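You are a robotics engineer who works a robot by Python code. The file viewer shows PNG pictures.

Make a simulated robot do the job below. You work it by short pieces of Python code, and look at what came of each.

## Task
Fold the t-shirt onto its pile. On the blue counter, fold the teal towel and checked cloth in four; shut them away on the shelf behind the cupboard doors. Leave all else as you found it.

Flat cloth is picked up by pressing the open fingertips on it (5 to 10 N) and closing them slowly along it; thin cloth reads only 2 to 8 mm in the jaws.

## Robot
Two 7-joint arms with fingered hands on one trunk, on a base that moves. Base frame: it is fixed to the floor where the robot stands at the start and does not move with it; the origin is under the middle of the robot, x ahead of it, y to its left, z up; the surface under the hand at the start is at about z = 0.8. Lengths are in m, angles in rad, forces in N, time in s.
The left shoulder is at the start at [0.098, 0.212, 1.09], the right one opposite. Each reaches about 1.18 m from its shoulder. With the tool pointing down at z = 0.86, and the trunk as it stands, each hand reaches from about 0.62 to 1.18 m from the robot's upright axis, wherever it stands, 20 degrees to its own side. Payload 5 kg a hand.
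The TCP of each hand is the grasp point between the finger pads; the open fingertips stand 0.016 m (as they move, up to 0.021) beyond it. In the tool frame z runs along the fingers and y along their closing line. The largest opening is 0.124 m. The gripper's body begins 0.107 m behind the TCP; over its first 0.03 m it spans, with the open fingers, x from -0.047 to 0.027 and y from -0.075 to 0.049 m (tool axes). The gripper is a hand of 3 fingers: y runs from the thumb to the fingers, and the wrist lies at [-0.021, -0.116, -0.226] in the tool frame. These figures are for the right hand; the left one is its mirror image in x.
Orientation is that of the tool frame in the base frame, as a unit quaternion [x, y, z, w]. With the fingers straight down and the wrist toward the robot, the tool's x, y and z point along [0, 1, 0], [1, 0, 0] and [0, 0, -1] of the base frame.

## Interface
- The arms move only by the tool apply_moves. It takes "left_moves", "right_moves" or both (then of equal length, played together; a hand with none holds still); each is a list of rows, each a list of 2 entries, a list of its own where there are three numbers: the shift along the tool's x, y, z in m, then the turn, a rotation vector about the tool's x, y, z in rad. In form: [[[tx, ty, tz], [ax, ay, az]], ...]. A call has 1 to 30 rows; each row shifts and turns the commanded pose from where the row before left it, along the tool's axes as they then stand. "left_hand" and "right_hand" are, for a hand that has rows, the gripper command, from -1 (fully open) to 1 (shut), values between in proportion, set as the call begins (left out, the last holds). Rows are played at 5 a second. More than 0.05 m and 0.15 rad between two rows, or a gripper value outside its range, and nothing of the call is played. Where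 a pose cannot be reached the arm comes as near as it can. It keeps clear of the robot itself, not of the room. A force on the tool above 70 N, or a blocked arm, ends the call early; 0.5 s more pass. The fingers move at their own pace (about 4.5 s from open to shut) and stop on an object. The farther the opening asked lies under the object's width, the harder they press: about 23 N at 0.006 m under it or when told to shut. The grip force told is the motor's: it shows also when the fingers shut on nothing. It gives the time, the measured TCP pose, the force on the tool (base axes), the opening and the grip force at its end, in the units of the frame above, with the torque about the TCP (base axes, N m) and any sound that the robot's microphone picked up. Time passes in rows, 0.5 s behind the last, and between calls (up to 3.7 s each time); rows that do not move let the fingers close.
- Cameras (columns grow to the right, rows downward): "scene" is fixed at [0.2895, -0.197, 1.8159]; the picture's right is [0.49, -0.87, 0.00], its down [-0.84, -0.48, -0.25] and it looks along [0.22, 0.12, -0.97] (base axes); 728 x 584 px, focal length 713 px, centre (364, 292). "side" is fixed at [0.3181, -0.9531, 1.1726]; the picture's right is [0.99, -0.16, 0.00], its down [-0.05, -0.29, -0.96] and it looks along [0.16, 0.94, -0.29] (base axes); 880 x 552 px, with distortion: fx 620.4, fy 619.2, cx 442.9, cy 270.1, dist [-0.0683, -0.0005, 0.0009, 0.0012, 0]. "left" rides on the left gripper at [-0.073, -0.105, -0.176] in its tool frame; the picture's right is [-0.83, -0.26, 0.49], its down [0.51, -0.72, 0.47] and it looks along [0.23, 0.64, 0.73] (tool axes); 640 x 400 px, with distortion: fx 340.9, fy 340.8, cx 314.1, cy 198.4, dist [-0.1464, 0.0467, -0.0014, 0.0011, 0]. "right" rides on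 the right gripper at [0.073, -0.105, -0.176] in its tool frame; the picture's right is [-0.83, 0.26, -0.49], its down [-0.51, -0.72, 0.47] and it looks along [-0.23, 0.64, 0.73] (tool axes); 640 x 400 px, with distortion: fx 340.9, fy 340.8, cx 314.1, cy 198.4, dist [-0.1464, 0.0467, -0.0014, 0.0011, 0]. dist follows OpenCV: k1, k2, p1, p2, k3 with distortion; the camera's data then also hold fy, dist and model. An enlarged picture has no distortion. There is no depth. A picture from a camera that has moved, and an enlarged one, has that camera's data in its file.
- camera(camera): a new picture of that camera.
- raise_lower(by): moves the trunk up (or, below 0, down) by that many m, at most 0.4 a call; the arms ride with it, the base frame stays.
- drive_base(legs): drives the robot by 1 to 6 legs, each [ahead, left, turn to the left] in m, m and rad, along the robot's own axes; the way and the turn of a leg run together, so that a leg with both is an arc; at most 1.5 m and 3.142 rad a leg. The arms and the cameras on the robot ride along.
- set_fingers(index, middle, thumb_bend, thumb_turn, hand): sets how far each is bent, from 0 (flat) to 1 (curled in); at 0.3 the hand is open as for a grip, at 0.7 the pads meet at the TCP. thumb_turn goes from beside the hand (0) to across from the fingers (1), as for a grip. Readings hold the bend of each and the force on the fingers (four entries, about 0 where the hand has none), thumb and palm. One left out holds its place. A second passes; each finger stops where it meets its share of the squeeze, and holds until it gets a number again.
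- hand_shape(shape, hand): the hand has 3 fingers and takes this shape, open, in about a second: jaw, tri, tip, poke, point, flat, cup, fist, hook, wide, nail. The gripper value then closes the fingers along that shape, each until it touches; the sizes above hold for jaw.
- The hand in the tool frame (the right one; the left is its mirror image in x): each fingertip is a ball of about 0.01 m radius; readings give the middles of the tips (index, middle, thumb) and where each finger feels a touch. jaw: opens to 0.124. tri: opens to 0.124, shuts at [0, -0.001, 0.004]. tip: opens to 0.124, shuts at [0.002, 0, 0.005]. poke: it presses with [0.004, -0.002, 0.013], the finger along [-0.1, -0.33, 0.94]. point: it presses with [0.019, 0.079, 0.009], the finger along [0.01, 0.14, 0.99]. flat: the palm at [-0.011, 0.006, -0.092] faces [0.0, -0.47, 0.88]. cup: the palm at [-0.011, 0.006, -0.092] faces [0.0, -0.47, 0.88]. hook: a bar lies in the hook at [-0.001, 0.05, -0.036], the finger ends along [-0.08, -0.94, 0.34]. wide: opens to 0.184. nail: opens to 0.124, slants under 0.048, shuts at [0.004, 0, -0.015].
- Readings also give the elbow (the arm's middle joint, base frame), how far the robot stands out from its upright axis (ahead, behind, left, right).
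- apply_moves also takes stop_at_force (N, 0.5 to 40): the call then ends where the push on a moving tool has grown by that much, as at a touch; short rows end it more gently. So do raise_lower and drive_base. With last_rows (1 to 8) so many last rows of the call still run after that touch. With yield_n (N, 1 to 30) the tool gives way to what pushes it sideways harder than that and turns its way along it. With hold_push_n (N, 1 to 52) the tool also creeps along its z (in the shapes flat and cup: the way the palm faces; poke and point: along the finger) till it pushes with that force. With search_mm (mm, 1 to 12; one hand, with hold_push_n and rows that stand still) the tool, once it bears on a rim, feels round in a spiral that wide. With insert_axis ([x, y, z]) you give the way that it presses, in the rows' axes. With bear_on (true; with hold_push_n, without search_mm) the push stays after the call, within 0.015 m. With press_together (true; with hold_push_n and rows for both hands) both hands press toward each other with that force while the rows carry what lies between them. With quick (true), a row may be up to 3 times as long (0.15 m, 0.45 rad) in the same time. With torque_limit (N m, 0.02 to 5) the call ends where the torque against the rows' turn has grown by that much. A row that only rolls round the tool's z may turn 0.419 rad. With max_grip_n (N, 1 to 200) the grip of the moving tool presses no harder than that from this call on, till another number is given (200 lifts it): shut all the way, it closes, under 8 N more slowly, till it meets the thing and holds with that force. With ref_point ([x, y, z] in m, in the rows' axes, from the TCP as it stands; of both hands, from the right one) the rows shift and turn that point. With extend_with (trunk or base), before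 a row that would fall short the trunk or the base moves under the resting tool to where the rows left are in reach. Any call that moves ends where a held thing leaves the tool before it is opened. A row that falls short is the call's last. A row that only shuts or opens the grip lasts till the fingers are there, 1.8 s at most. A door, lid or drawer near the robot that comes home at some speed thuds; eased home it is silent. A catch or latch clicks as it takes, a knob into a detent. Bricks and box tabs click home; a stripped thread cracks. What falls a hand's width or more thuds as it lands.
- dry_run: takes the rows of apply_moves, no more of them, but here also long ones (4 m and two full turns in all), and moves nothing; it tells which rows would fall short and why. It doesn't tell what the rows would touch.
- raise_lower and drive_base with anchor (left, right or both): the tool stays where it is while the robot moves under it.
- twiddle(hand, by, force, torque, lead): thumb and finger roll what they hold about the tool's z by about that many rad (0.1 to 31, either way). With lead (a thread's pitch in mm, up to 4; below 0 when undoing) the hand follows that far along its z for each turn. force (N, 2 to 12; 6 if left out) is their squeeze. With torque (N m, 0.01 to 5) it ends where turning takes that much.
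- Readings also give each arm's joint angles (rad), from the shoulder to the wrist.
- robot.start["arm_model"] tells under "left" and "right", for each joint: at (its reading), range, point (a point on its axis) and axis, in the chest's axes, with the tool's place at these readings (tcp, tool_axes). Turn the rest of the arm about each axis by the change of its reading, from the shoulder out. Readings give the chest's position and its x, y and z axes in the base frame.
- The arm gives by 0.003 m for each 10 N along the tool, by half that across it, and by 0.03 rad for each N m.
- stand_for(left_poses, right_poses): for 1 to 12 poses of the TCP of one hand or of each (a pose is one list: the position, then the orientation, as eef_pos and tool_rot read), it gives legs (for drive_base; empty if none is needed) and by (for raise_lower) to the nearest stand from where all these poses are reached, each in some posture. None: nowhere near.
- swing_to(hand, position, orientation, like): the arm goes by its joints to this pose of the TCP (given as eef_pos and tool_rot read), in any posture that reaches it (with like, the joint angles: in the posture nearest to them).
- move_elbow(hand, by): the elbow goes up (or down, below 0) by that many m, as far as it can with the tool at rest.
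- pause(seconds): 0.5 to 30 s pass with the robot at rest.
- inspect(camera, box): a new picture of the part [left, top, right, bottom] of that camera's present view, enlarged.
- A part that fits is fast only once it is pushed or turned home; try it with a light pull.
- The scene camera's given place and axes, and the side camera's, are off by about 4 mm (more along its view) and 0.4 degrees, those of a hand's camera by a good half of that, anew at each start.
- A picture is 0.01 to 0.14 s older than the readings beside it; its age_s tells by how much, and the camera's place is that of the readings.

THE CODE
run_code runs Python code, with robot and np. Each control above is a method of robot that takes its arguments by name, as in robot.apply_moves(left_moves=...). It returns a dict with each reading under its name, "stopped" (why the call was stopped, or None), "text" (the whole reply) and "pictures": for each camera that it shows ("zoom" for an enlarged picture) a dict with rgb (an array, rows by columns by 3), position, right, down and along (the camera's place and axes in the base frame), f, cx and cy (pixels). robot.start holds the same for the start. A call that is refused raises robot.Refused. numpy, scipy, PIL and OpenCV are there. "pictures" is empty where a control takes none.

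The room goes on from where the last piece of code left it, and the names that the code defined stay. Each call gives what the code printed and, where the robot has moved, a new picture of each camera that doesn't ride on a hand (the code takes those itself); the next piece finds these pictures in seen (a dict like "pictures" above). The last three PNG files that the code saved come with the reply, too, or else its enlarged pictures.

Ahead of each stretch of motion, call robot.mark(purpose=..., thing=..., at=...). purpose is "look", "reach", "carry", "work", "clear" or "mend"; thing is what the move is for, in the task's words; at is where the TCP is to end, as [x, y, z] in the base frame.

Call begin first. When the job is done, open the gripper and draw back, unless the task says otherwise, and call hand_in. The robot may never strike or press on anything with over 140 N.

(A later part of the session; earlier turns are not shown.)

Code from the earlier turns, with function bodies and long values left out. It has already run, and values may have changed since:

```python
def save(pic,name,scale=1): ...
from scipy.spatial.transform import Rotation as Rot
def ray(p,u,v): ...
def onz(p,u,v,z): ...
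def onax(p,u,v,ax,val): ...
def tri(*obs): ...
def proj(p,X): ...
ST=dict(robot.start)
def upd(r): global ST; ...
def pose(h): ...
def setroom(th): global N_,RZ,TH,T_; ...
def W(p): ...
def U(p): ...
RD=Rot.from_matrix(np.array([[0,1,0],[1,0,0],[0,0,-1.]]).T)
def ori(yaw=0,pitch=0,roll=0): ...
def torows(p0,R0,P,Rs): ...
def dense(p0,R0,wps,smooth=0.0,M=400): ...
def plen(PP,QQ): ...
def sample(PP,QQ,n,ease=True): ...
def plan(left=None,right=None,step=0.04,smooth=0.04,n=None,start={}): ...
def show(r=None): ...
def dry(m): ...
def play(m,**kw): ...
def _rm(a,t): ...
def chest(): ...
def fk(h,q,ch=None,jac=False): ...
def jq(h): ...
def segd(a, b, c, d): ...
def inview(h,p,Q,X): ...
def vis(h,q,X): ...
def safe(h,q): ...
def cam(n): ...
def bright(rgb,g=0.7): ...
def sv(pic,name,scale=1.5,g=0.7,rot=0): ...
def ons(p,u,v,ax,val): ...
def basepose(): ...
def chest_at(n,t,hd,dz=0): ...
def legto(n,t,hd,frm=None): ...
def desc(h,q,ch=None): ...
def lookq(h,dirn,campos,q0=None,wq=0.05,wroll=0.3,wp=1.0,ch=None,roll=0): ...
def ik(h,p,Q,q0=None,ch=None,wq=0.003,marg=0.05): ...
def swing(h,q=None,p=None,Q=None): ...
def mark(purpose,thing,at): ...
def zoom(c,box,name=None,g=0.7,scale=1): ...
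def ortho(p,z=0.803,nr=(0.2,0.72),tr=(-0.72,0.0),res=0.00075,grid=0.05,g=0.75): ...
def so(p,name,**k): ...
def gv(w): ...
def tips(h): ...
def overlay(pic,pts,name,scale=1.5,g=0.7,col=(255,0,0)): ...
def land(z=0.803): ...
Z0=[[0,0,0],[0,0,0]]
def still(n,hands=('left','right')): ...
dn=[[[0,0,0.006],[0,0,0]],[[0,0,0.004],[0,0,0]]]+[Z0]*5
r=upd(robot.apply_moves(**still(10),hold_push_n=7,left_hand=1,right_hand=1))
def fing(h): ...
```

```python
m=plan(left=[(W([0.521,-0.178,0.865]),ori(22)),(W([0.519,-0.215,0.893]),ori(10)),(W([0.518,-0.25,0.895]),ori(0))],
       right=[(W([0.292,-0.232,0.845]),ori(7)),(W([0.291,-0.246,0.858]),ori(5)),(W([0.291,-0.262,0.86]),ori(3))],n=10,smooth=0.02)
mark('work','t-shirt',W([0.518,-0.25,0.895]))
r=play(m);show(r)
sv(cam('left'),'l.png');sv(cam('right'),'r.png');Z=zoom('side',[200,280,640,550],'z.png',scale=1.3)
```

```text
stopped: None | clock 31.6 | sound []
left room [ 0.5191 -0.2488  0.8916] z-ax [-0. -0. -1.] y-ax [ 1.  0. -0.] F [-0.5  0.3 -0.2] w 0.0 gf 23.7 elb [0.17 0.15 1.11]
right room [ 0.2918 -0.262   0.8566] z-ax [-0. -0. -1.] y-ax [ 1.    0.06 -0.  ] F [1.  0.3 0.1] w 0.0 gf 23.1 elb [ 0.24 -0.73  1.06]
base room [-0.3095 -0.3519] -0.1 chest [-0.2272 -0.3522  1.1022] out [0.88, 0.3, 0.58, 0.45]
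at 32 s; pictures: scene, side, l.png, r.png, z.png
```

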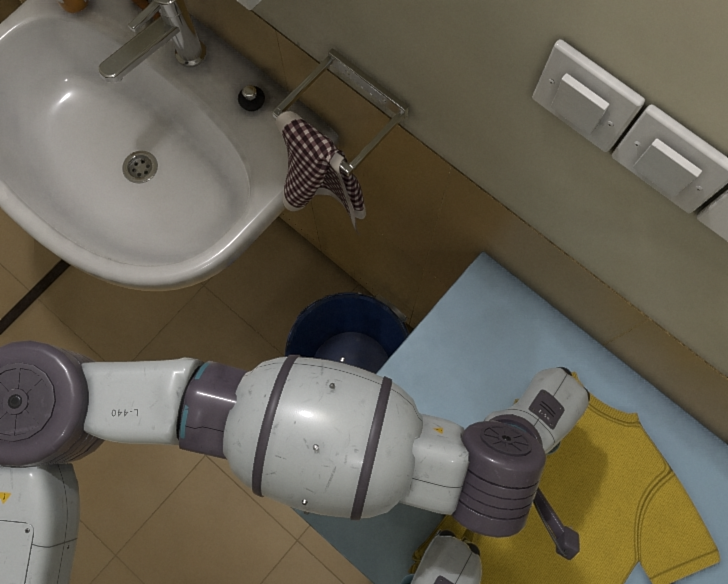

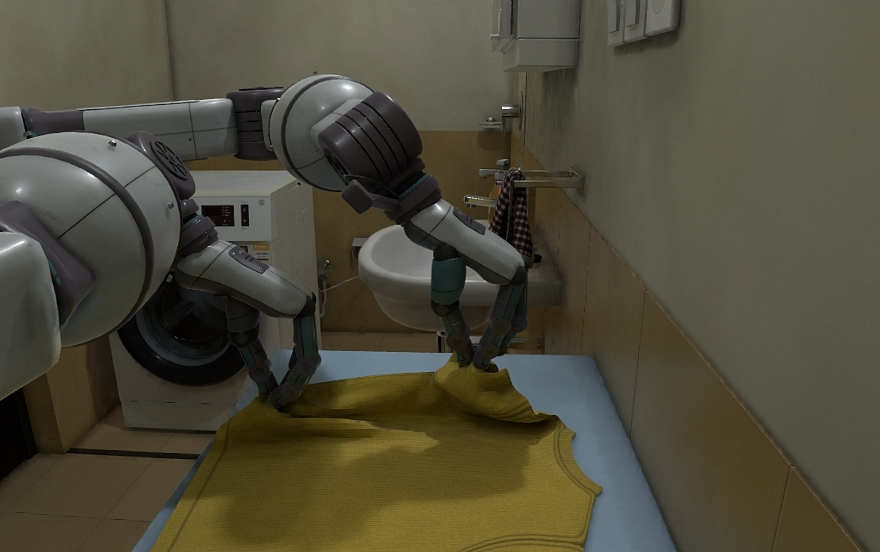

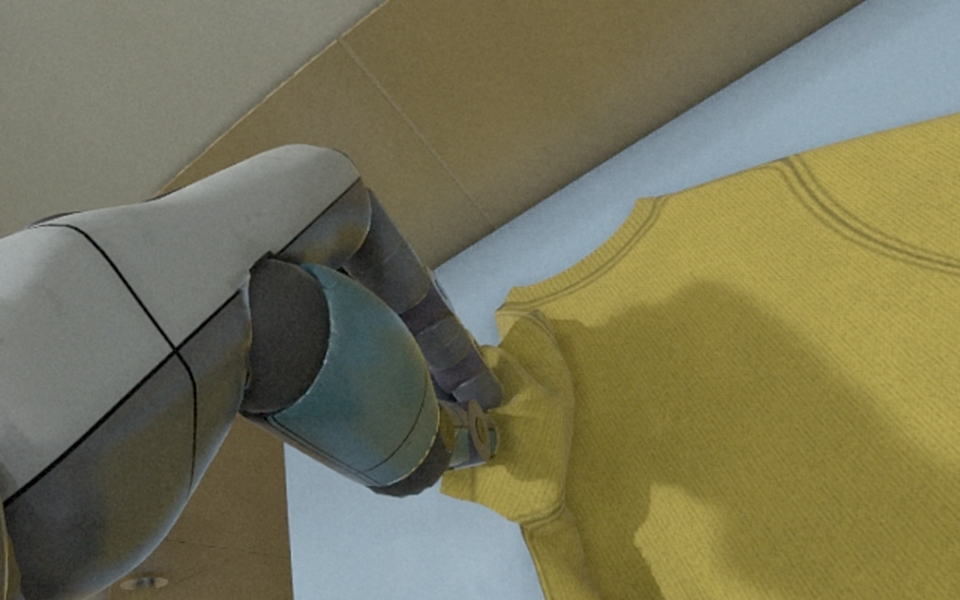

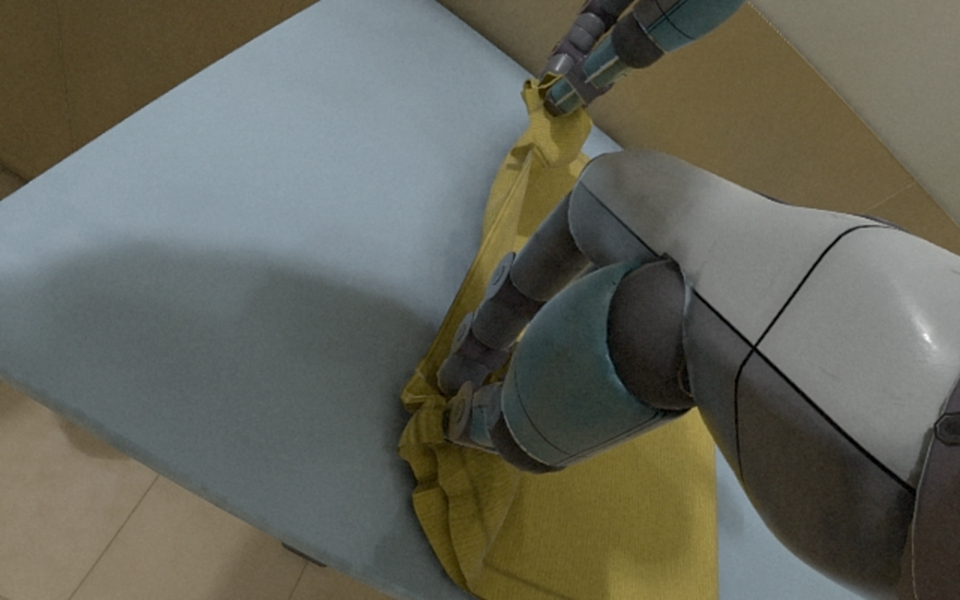

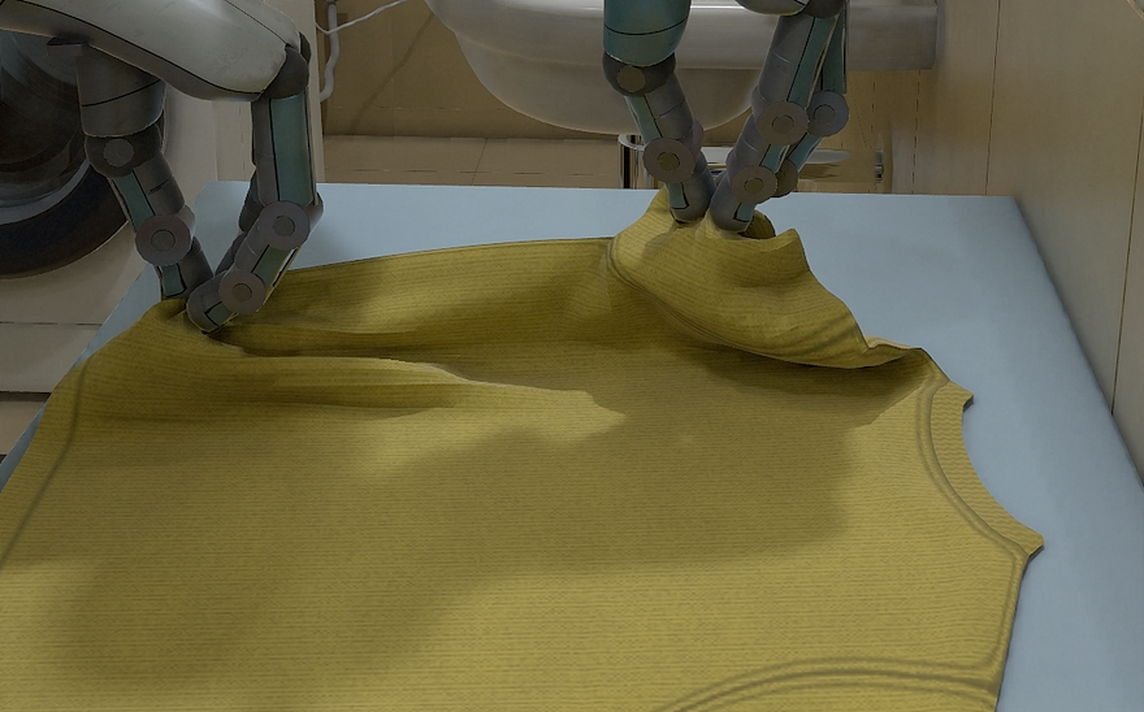

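```python
def orf(roll,yaw=0,pitch=0): return RZ*Rot.from_euler('x',roll,degrees=True)*Rot.from_euler('z',yaw,degrees=True)*Rot.from_euler('y',-pitch,degrees=True)*RD
mL=[(W([0.518,-0.28,0.90]),orf(28,5)),(W([0.518,-0.325,0.868]),orf(50,8)),(W([0.518,-0.345,0.843]),orf(55,8))]
mR=[(W([0.289,-0.268,0.878]),orf(30,3)),(W([0.288,-0.297,0.864]),orf(54,3)),(W([0.288,-0.314,0.842]),orf(60,3))]
m=plan(left=mL,right=mR,n=13,smooth=0.02);d=dry(m)
for h,w in(('left',mL),('right',mR)):
    q,e=ik(h,*w[-1]);print(e,end='');desc(h,q)
```

```text
every row is in reach
left fingertips at the last pose, as now bent (base frame): [[0.443, -0.44, 0.837], [0.445, -0.427, 0.854], [0.428, -0.434, 0.844]]
right fingertips at the last pose, as now bent (base frame): [[0.232, -0.358, 0.847], [0.224, -0.369, 0.826], [0.213, -0.36, 0.84]]
3.76015484316608e-05 q [ 2.32  0.08 -1.99  1.47  0.82 -1.93  1.13] tcp [ 0.52 -0.34  0.84] cam [ 0.42 -0.54  0.87] along [ 0.6   0.78 -0.16] right [-0.14 -0.09 -0.98] elb [ 0.27 -0.14  1.14] wr [ 0.4  -0.53  0.98]
9.248413231662264e-05 q [ 1.49  0.97 -1.21  2.36  0.41 -0.64  1.97] tcp [ 0.29 -0.31  0.84] cam [ 0.18 -0.43  0.99] along [ 0.65  0.53 -0.54] right [ 0.3  -0.83 -0.46] elb [ 0.02 -0.94  0.9 ] wr [ 0.17 -0.52  0.93]
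at 32 s; pictures: scene, side
```

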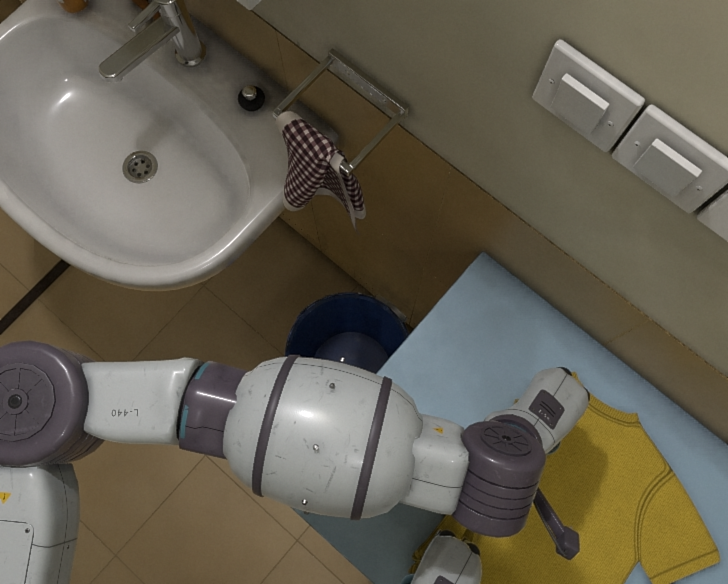

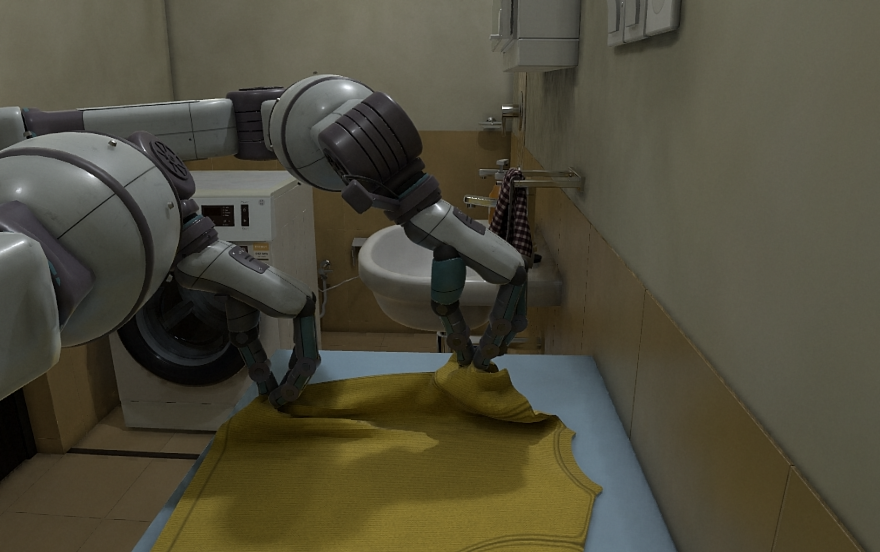

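```python
mark('work','t-shirt',mL[-1][0])
r=play(m);show(r)
sv(cam('left'),'l.png');sv(cam('right'),'r.png');Z=zoom('side',[200,280,640,550],'z.png',scale=1.3)
```

```text
stopped: None | clock 34.7 | sound []
left room [ 0.5174 -0.3446  0.8431] z-ax [ 0.    0.82 -0.57] y-ax [0.99 0.08 0.12] F [ 0.2 -3.   5. ] w 0.0 gf 22.8 elb [ 0.27 -0.13  1.14]
right room [ 0.2874 -0.3142  0.8423] z-ax [ 0.    0.86 -0.51] y-ax [1.   0.02 0.05] F [ 3.1 -0.3  1.9] w 0.0 gf 22.9 elb [ 0.03 -0.94  0.91]
base room [-0.3095 -0.3519] -0.1 chest [-0.227  -0.3524  1.1013] out [0.88, 0.3, 0.3, 0.67]
at 35 s; pictures: scene, side, l.png, r.png, z.png
```

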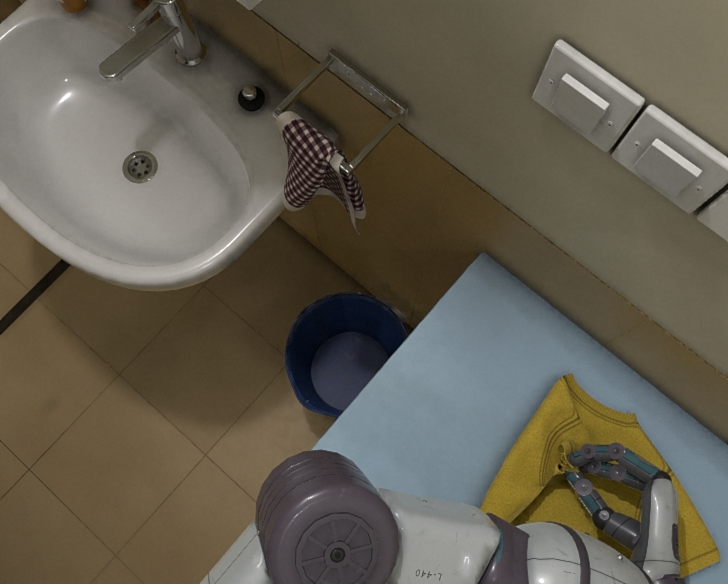

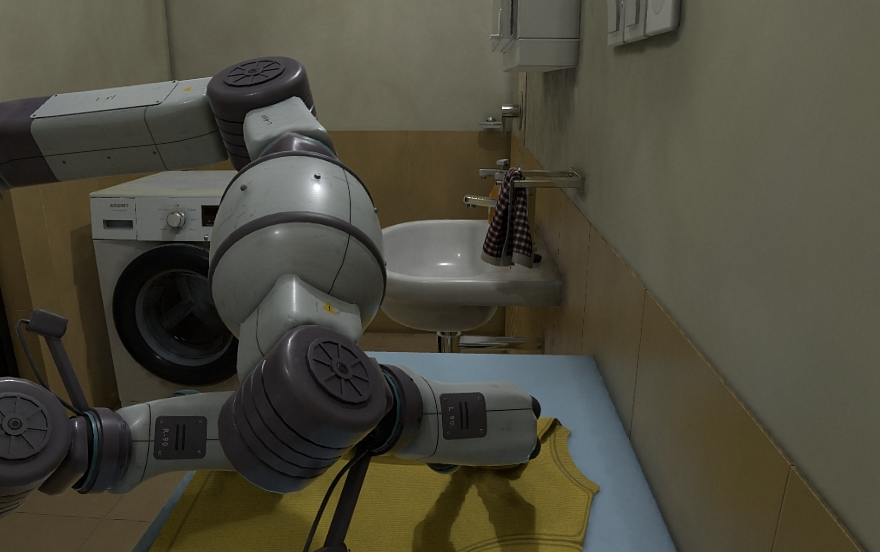

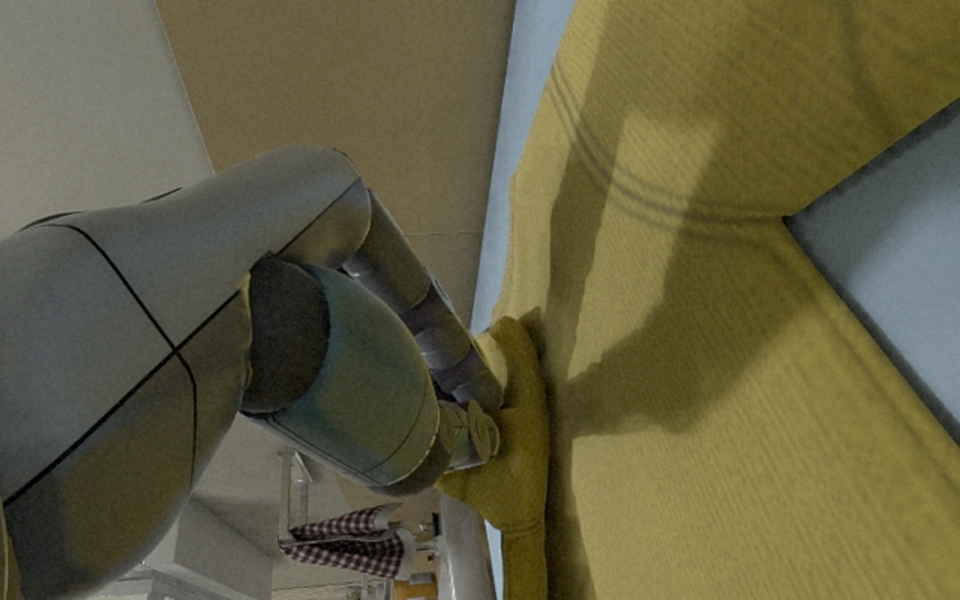

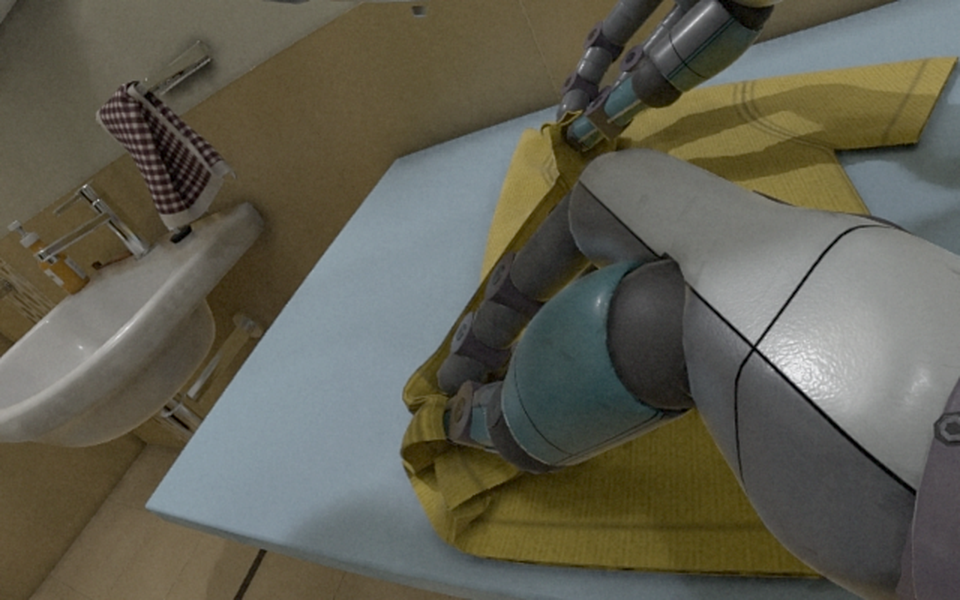

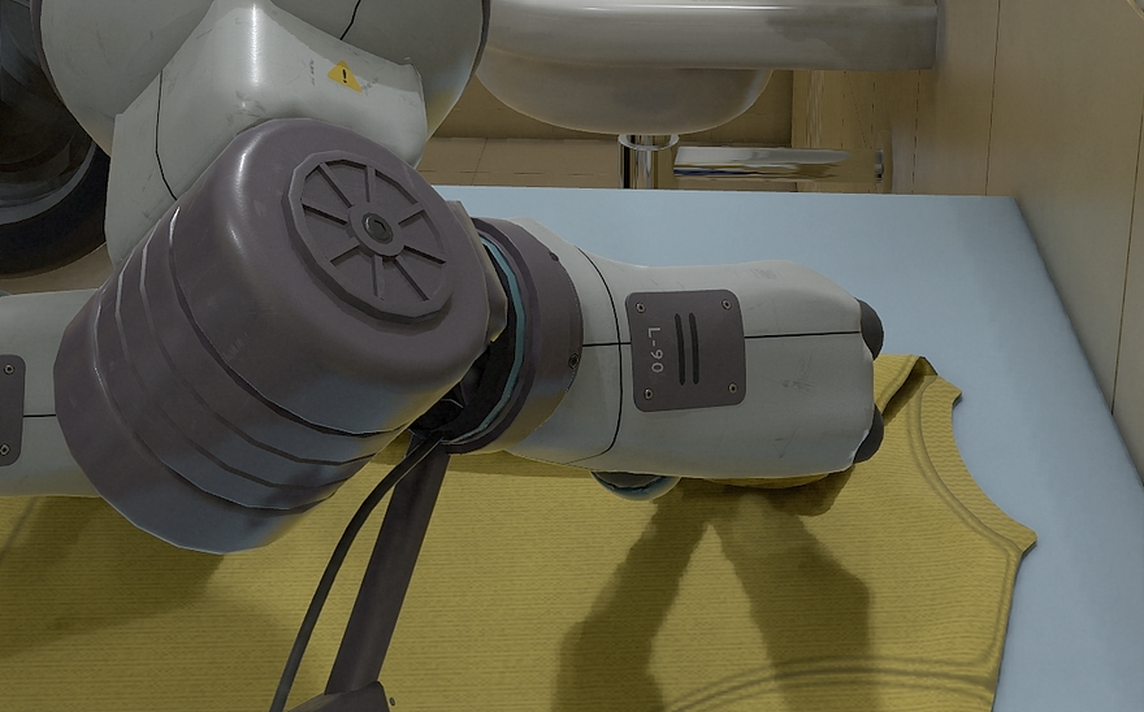

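```python
so(seen['scene'],'o1.png',z=0.81);so(cam('right'),'o2.png',z=0.81);zoom('scene',[450,340,728,584],'z.png',scale=1.4);
```

```text
at 35 s; pictures: o1.png, o2.png, z.png
```

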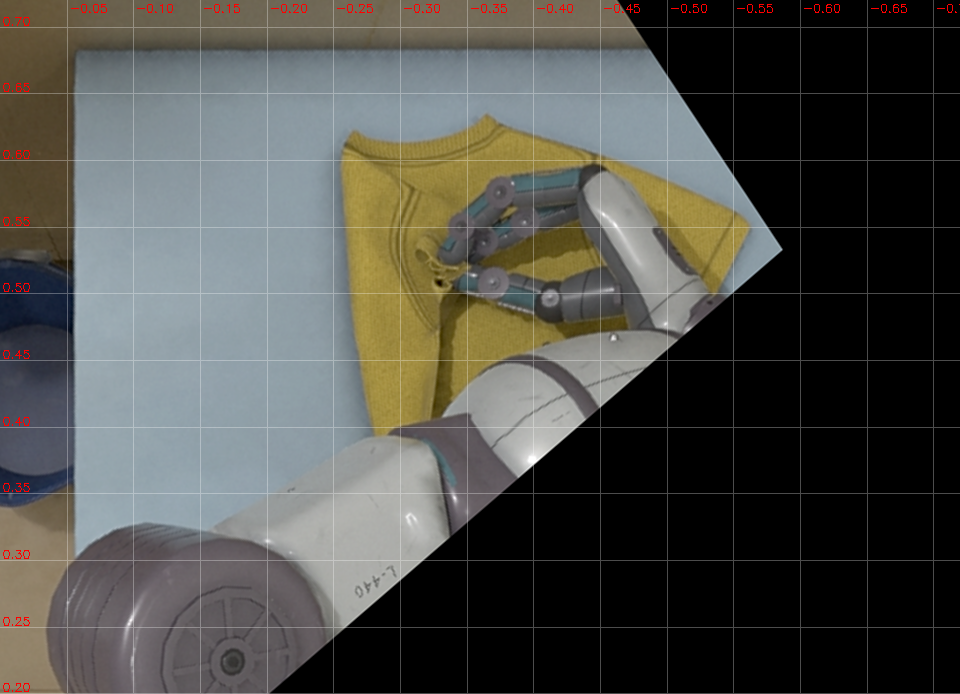

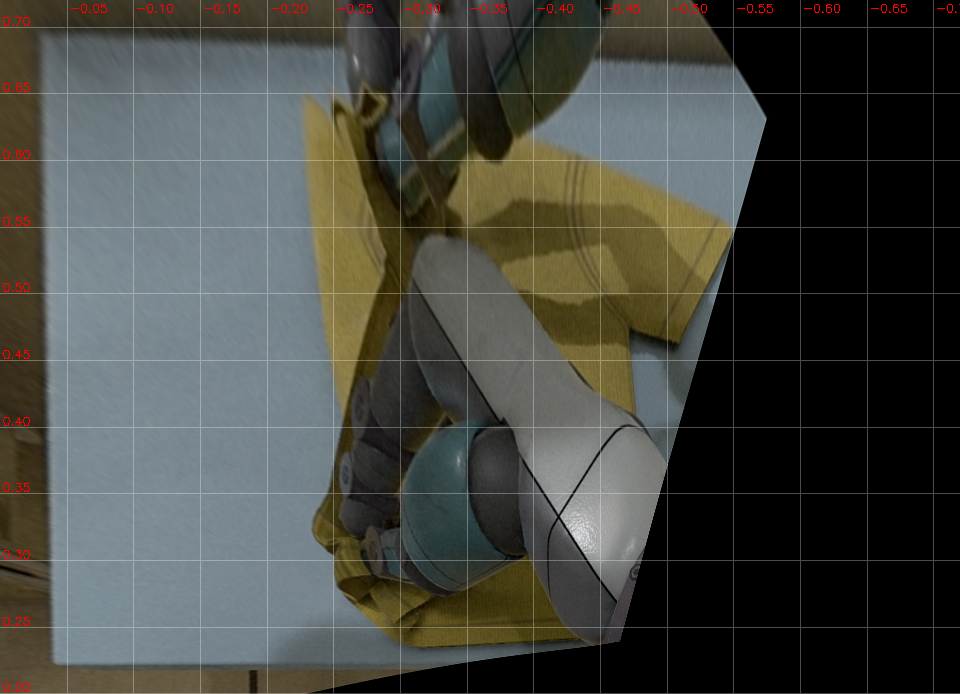

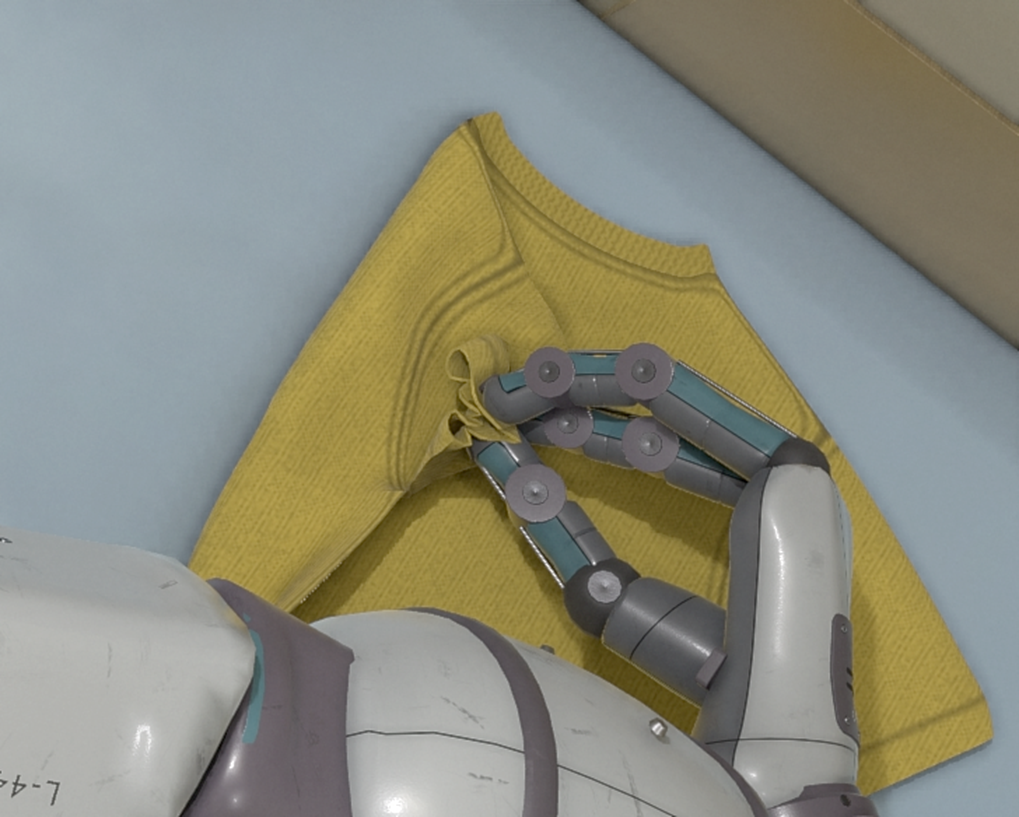

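```python
m=plan(left=[(W([0.519,-0.328,0.853]),orf(55,8)),(W([0.519,-0.312,0.846]),orf(55,8))],right=[(W([0.288,-0.302,0.848]),orf(62,3)),(W([0.288,-0.292,0.842]),orf(64,3))],n=5,smooth=0.01)
mark('work','t-shirt',W([0.519,-0.312,0.846]))
r=play(m);show(r)
so(cam('scene'),'o1.png',z=0.81);sv(cam('right'),'r.png')
```

```text
stopped: None | clock 36.4 | sound []
left room [ 0.519  -0.3125  0.8461] z-ax [ 0.    0.82 -0.58] y-ax [0.99 0.08 0.11] F [ 0.2 -3.4  4.6] w 0.0 gf 22.6 elb [ 0.26 -0.1   1.14]
right room [ 0.2886 -0.2919  0.8428] z-ax [-0.    0.9  -0.44] y-ax [1.   0.02 0.04] F [ 2.8 -0.6  2.1] w 0.0 gf 23.2 elb [ 0.03 -0.92  0.88]
base room [-0.3095 -0.3519] -0.2 chest [-0.227  -0.3523  1.1012] out [0.88, 0.3, 0.33, 0.66]
at 37 s; pictures: scene, side, o1.png, r.png
```

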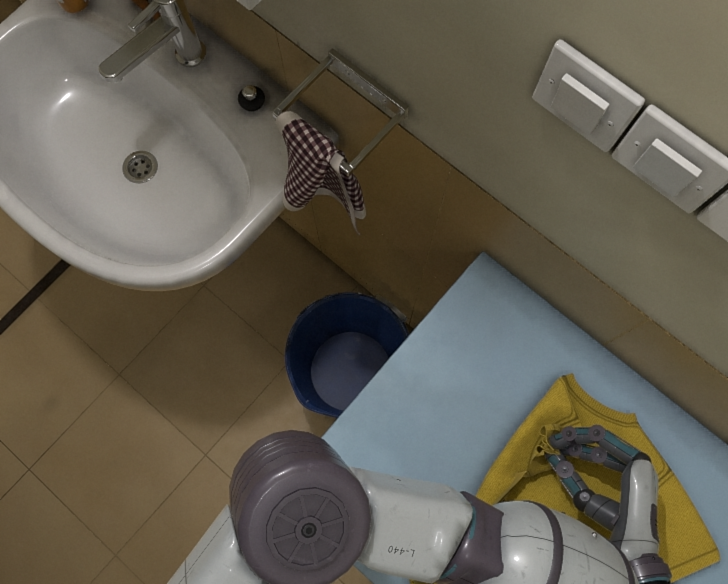

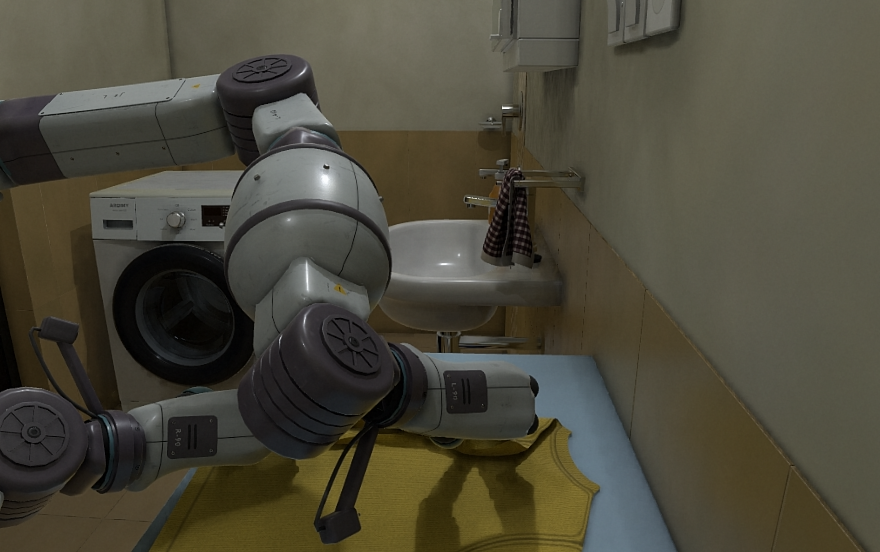

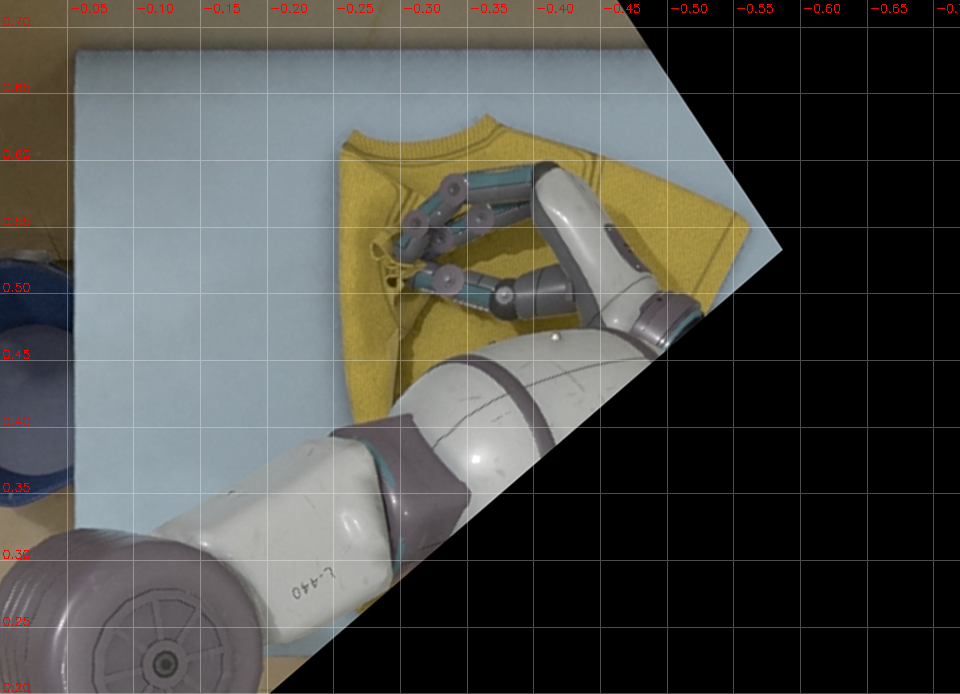

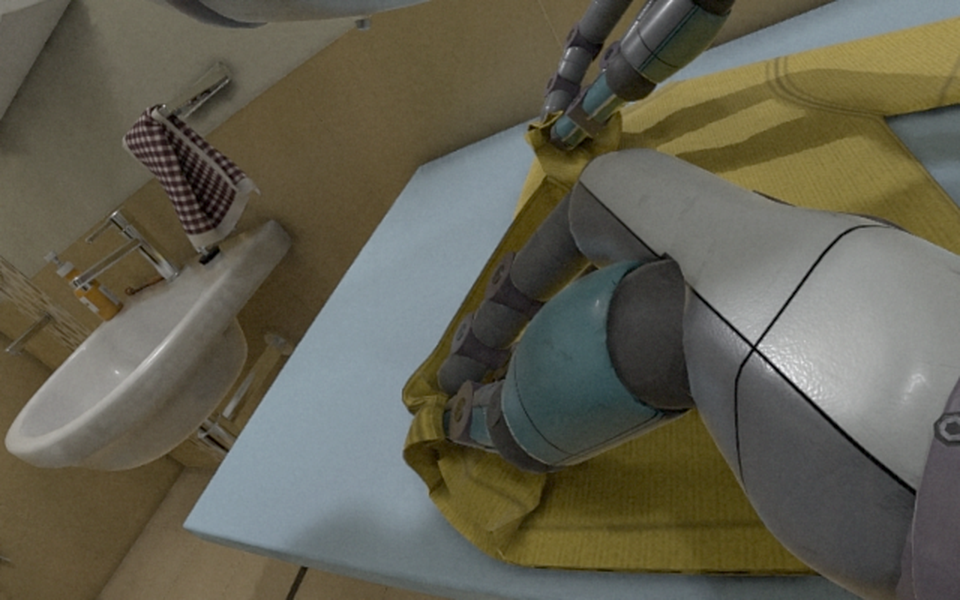

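```python
m=plan(left=[(W([0.519,-0.335,0.843]),orf(55,8))],right=[(W([0.288,-0.315,0.842]),orf(64,3))],n=8,smooth=0.0)
mark('clear','t-shirt',W([0.519,-0.335,0.843]))
r=play(m,left_hand=gv(0.04),right_hand=gv(0.04));show(r)
so(cam('scene'),'o1.png',z=0.81);sv(cam('right'),'r.png');sv(cam('left'),'l.png')
```

```text
stopped: None | clock 39.1 | sound []
left room [ 0.5195 -0.3348  0.8431] z-ax [-0.    0.82 -0.57] y-ax [0.99 0.08 0.11] F [ 1.2 -3.3  4.7] w 0.0384 gf 0.0 elb [ 0.27 -0.13  1.14]
right room [ 0.2874 -0.3149  0.8415] z-ax [-0.    0.9  -0.44] y-ax [1.   0.02 0.04] F [ 2.1 -0.3  1.6] w 0.0409 gf 0.0 elb [ 0.01 -0.94  0.9 ]
base room [-0.3095 -0.3519] -0.1 chest [-0.2274 -0.3524  1.1021] out [0.9, 0.3, 0.31, 0.68]
at 39 s; pictures: scene, side, o1.png, r.png, l.png
```

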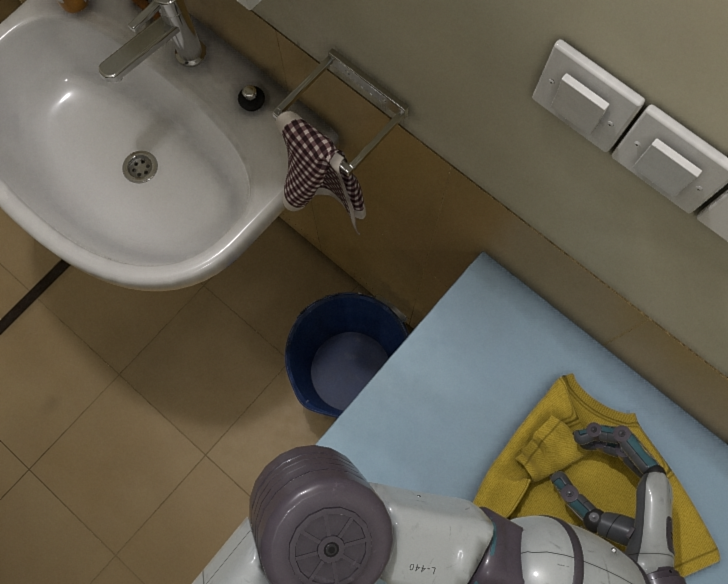

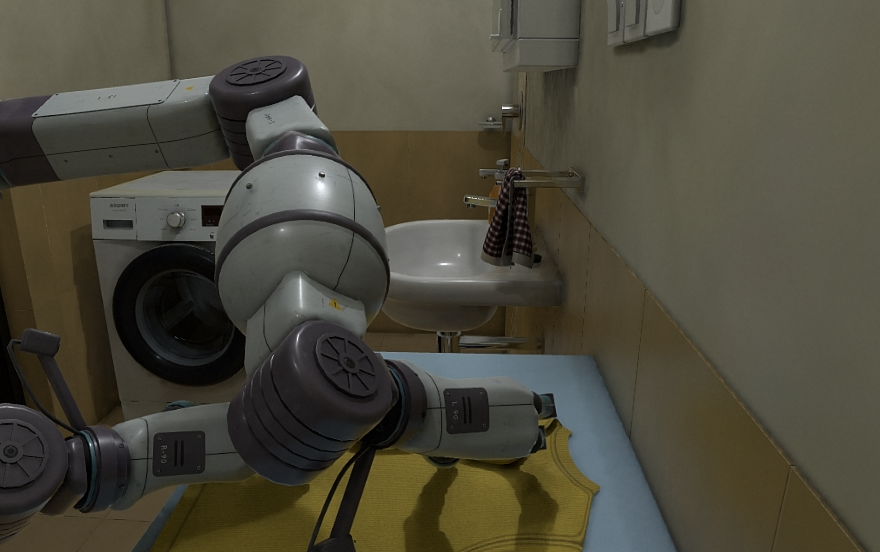

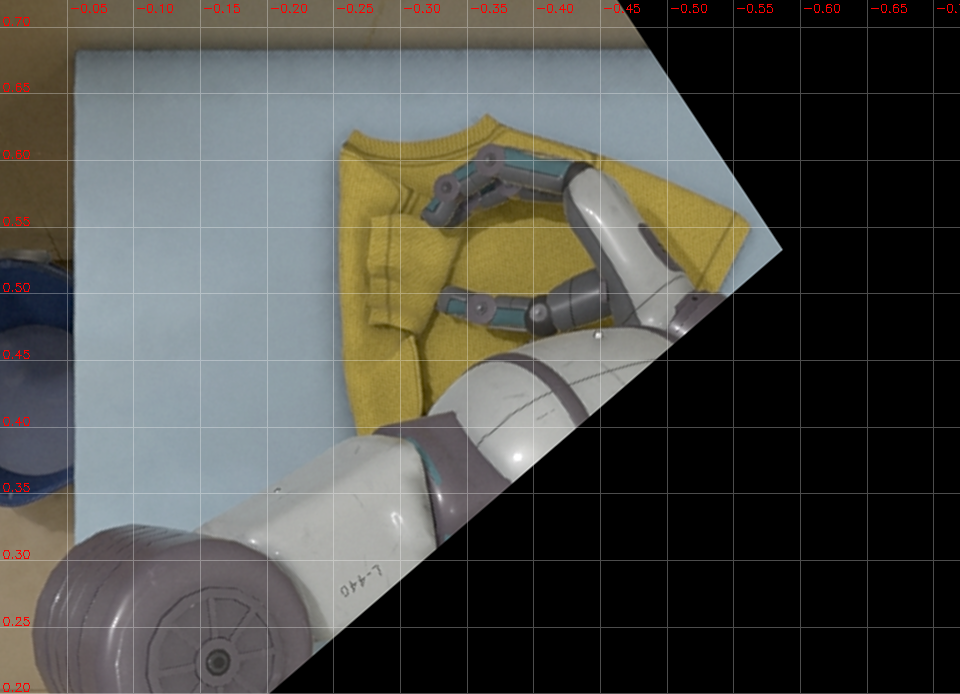

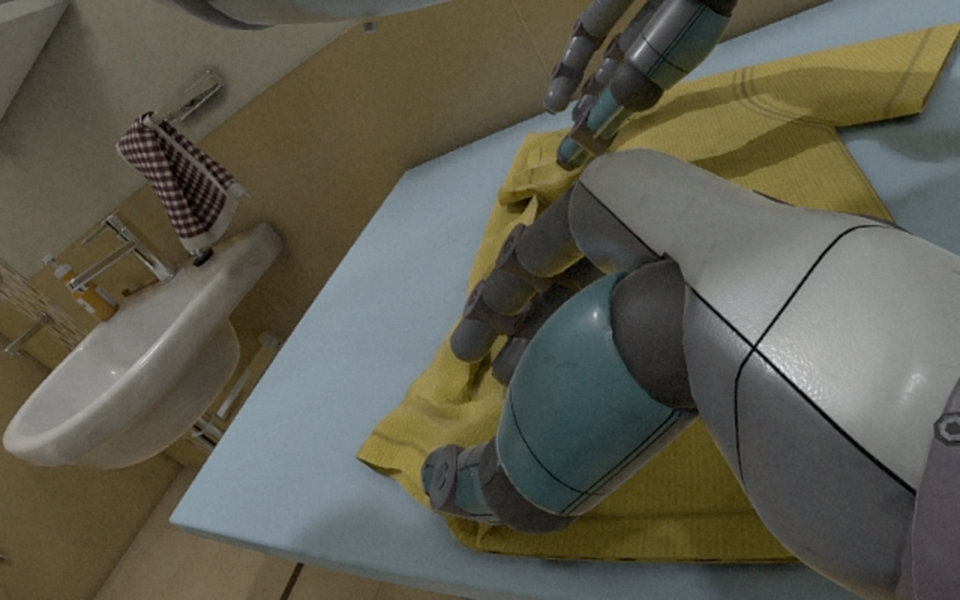

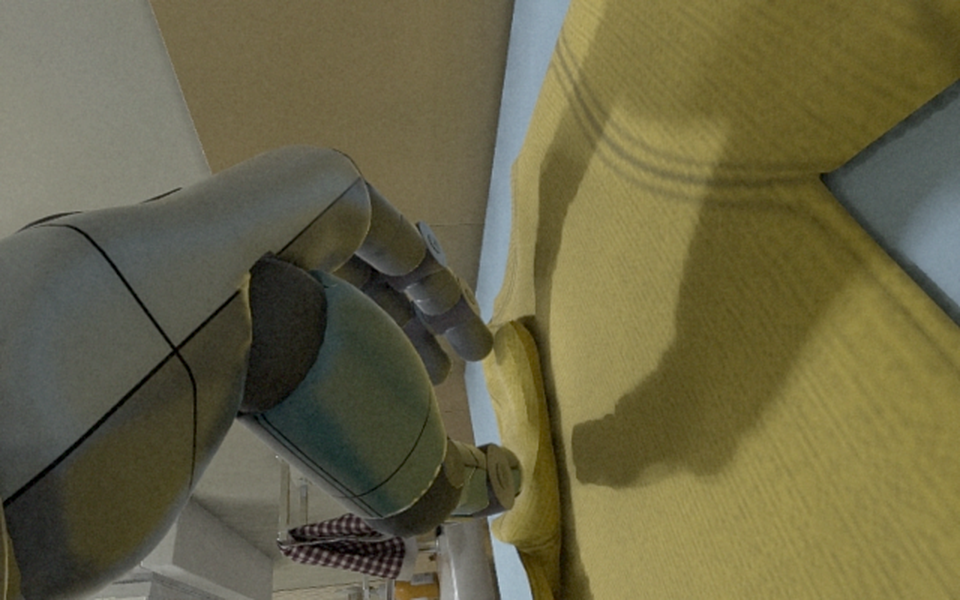

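```python
mL=[(W([0.50,-0.34,0.90]),orf(35,0)),(W([0.36,-0.16,0.93]),orf(-25,0))]
mR=[(W([0.29,-0.36,0.885]),orf(55,3)),(W([0.33,-0.50,0.96]),orf(10,10))]
m=plan(left=mL,right=mR,step=0.04);d=dry(m)
mark('mend','t-shirt',mL[-1][0])
if 'short' not in d['text']:
    r=play(m);show(r)
    so(cam('scene'),'o1.png',z=0.81);sv(cam('right'),'r.png');sv(cam('left'),'l.png')
```

```text
every row is in reach
left fingertips at the last pose, as now bent (base frame): [[0.348, -0.243, 0.928], [0.353, -0.222, 0.918], [0.29, -0.223, 0.925]]
right fingertips at the last pose, as now bent (base frame): [[0.254, -0.546, 0.958], [0.253, -0.571, 0.954], [0.193, -0.553, 0.956]]
stopped: None | clock 42.6 | sound []
left room [ 0.3602 -0.1597  0.9286] z-ax [ 0.   -0.42 -0.91] y-ax [ 1. -0.  0.] F [-0.4  0.7 -1.5] w 0.0384 gf 0.0 elb [-0.03  0.3   1.09]
right room [ 0.3288 -0.4997  0.9601] z-ax [ 0.    0.17 -0.99] y-ax [0.99 0.17 0.03] F [0.2 0.  0.2] w 0.0407 gf 0.1 elb [ 0.03 -0.98  1.1 ]
base room [-0.3095 -0.3519] -0.1 chest [-0.2277 -0.3523  1.1047] out [0.74, 0.3, 0.74, 0.7]
at 43 s; pictures: scene, side, o1.png, r.png, l.png
```

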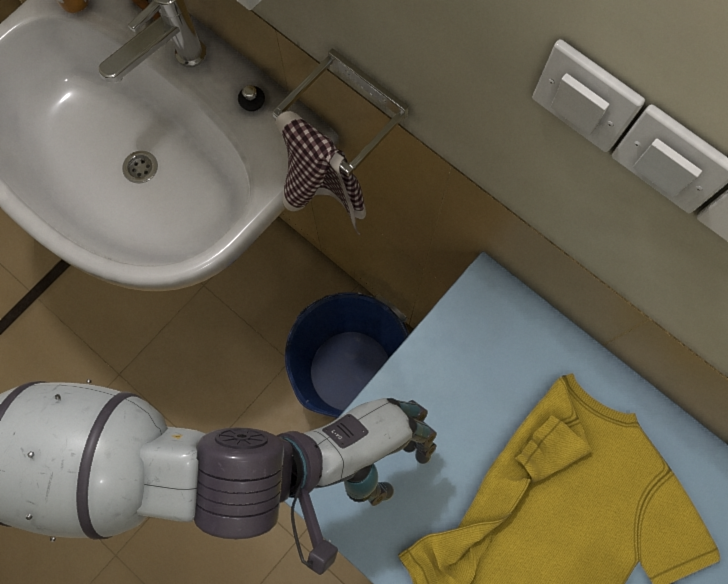

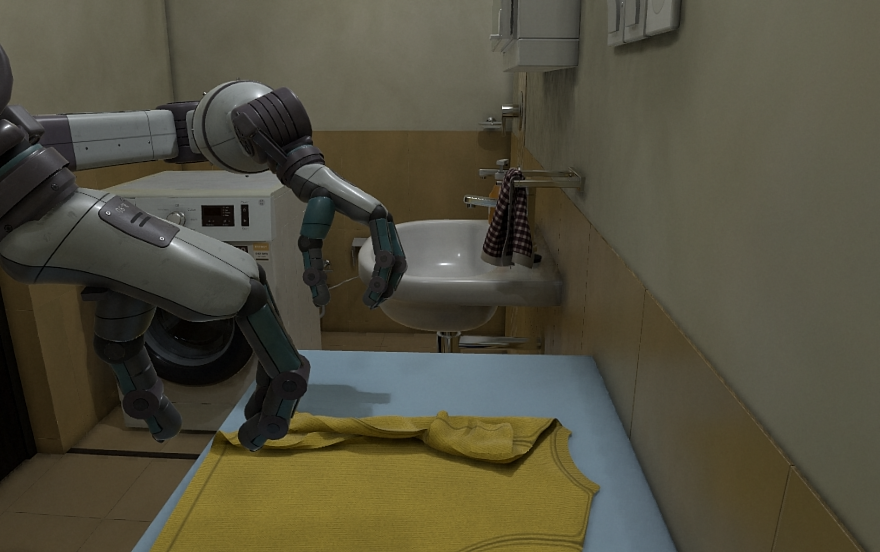

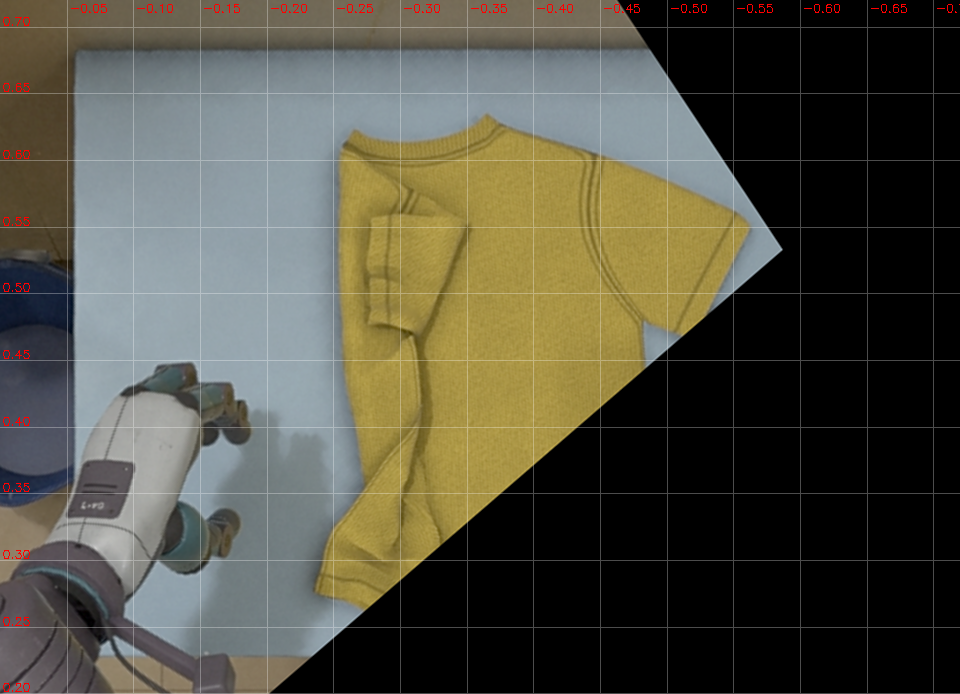

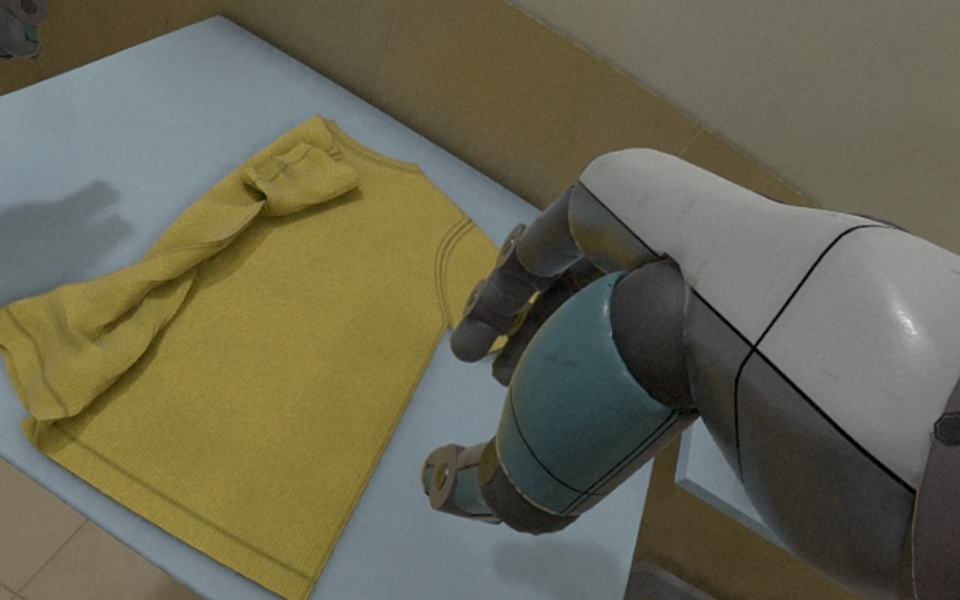

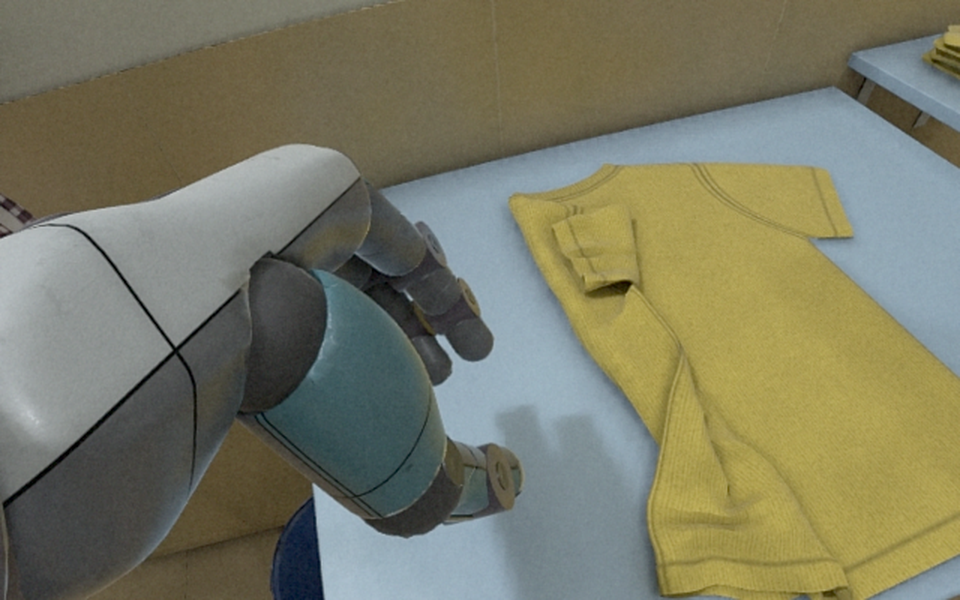

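```python
La=cam('left');Ra=cam('right')
so(La,'o1.png',z=0.81);so(Ra,'o2.png',z=0.81)
zoom('right',[0,150,160,330],'z.png',scale=2)
for nm,u,v in[('cBR',834,87),('shelf',850,58),('shelf2',959,120)]: print(nm,ons(La,u/1.5,v/1.5,2,0.803),ons(La,u/1.5,v/1.5,0,0.69))
for nm,u,v in[('cBL',218,15),('lower hem left end',25,428),('hem R',312,599),('shelf corner',677,478)]: print(nm,ons(Ra,u/1.5,v/1.5,2,0.805),ons(Ra,u/1.5,v/1.5,2,0.845))
```

```text
cBR [ 0.6942 -0.7037  0.803 ] [ 0.69   -0.6984  0.806 ]
shelf [ 0.75   -0.7807  0.803 ] [ 0.69   -0.7044  0.8414]
shelf2 [ 0.5829 -0.7777  0.803 ] [ 0.69   -0.9823  0.6995]
cBL [ 0.6874 -0.0298  0.805 ] [ 0.631  -0.0828  0.845 ]
lower hem left end [ 0.2401 -0.2922  0.805 ] [ 0.2368 -0.314   0.845 ]
hem R [ 0.2522 -0.4888  0.805 ] [ 0.2475 -0.4873  0.845 ]
shelf corner [ 0.468  -0.7039  0.805 ] [ 0.4376 -0.6769  0.845 ]
at 43 s; pictures: o1.png, o2.png, z.png
```

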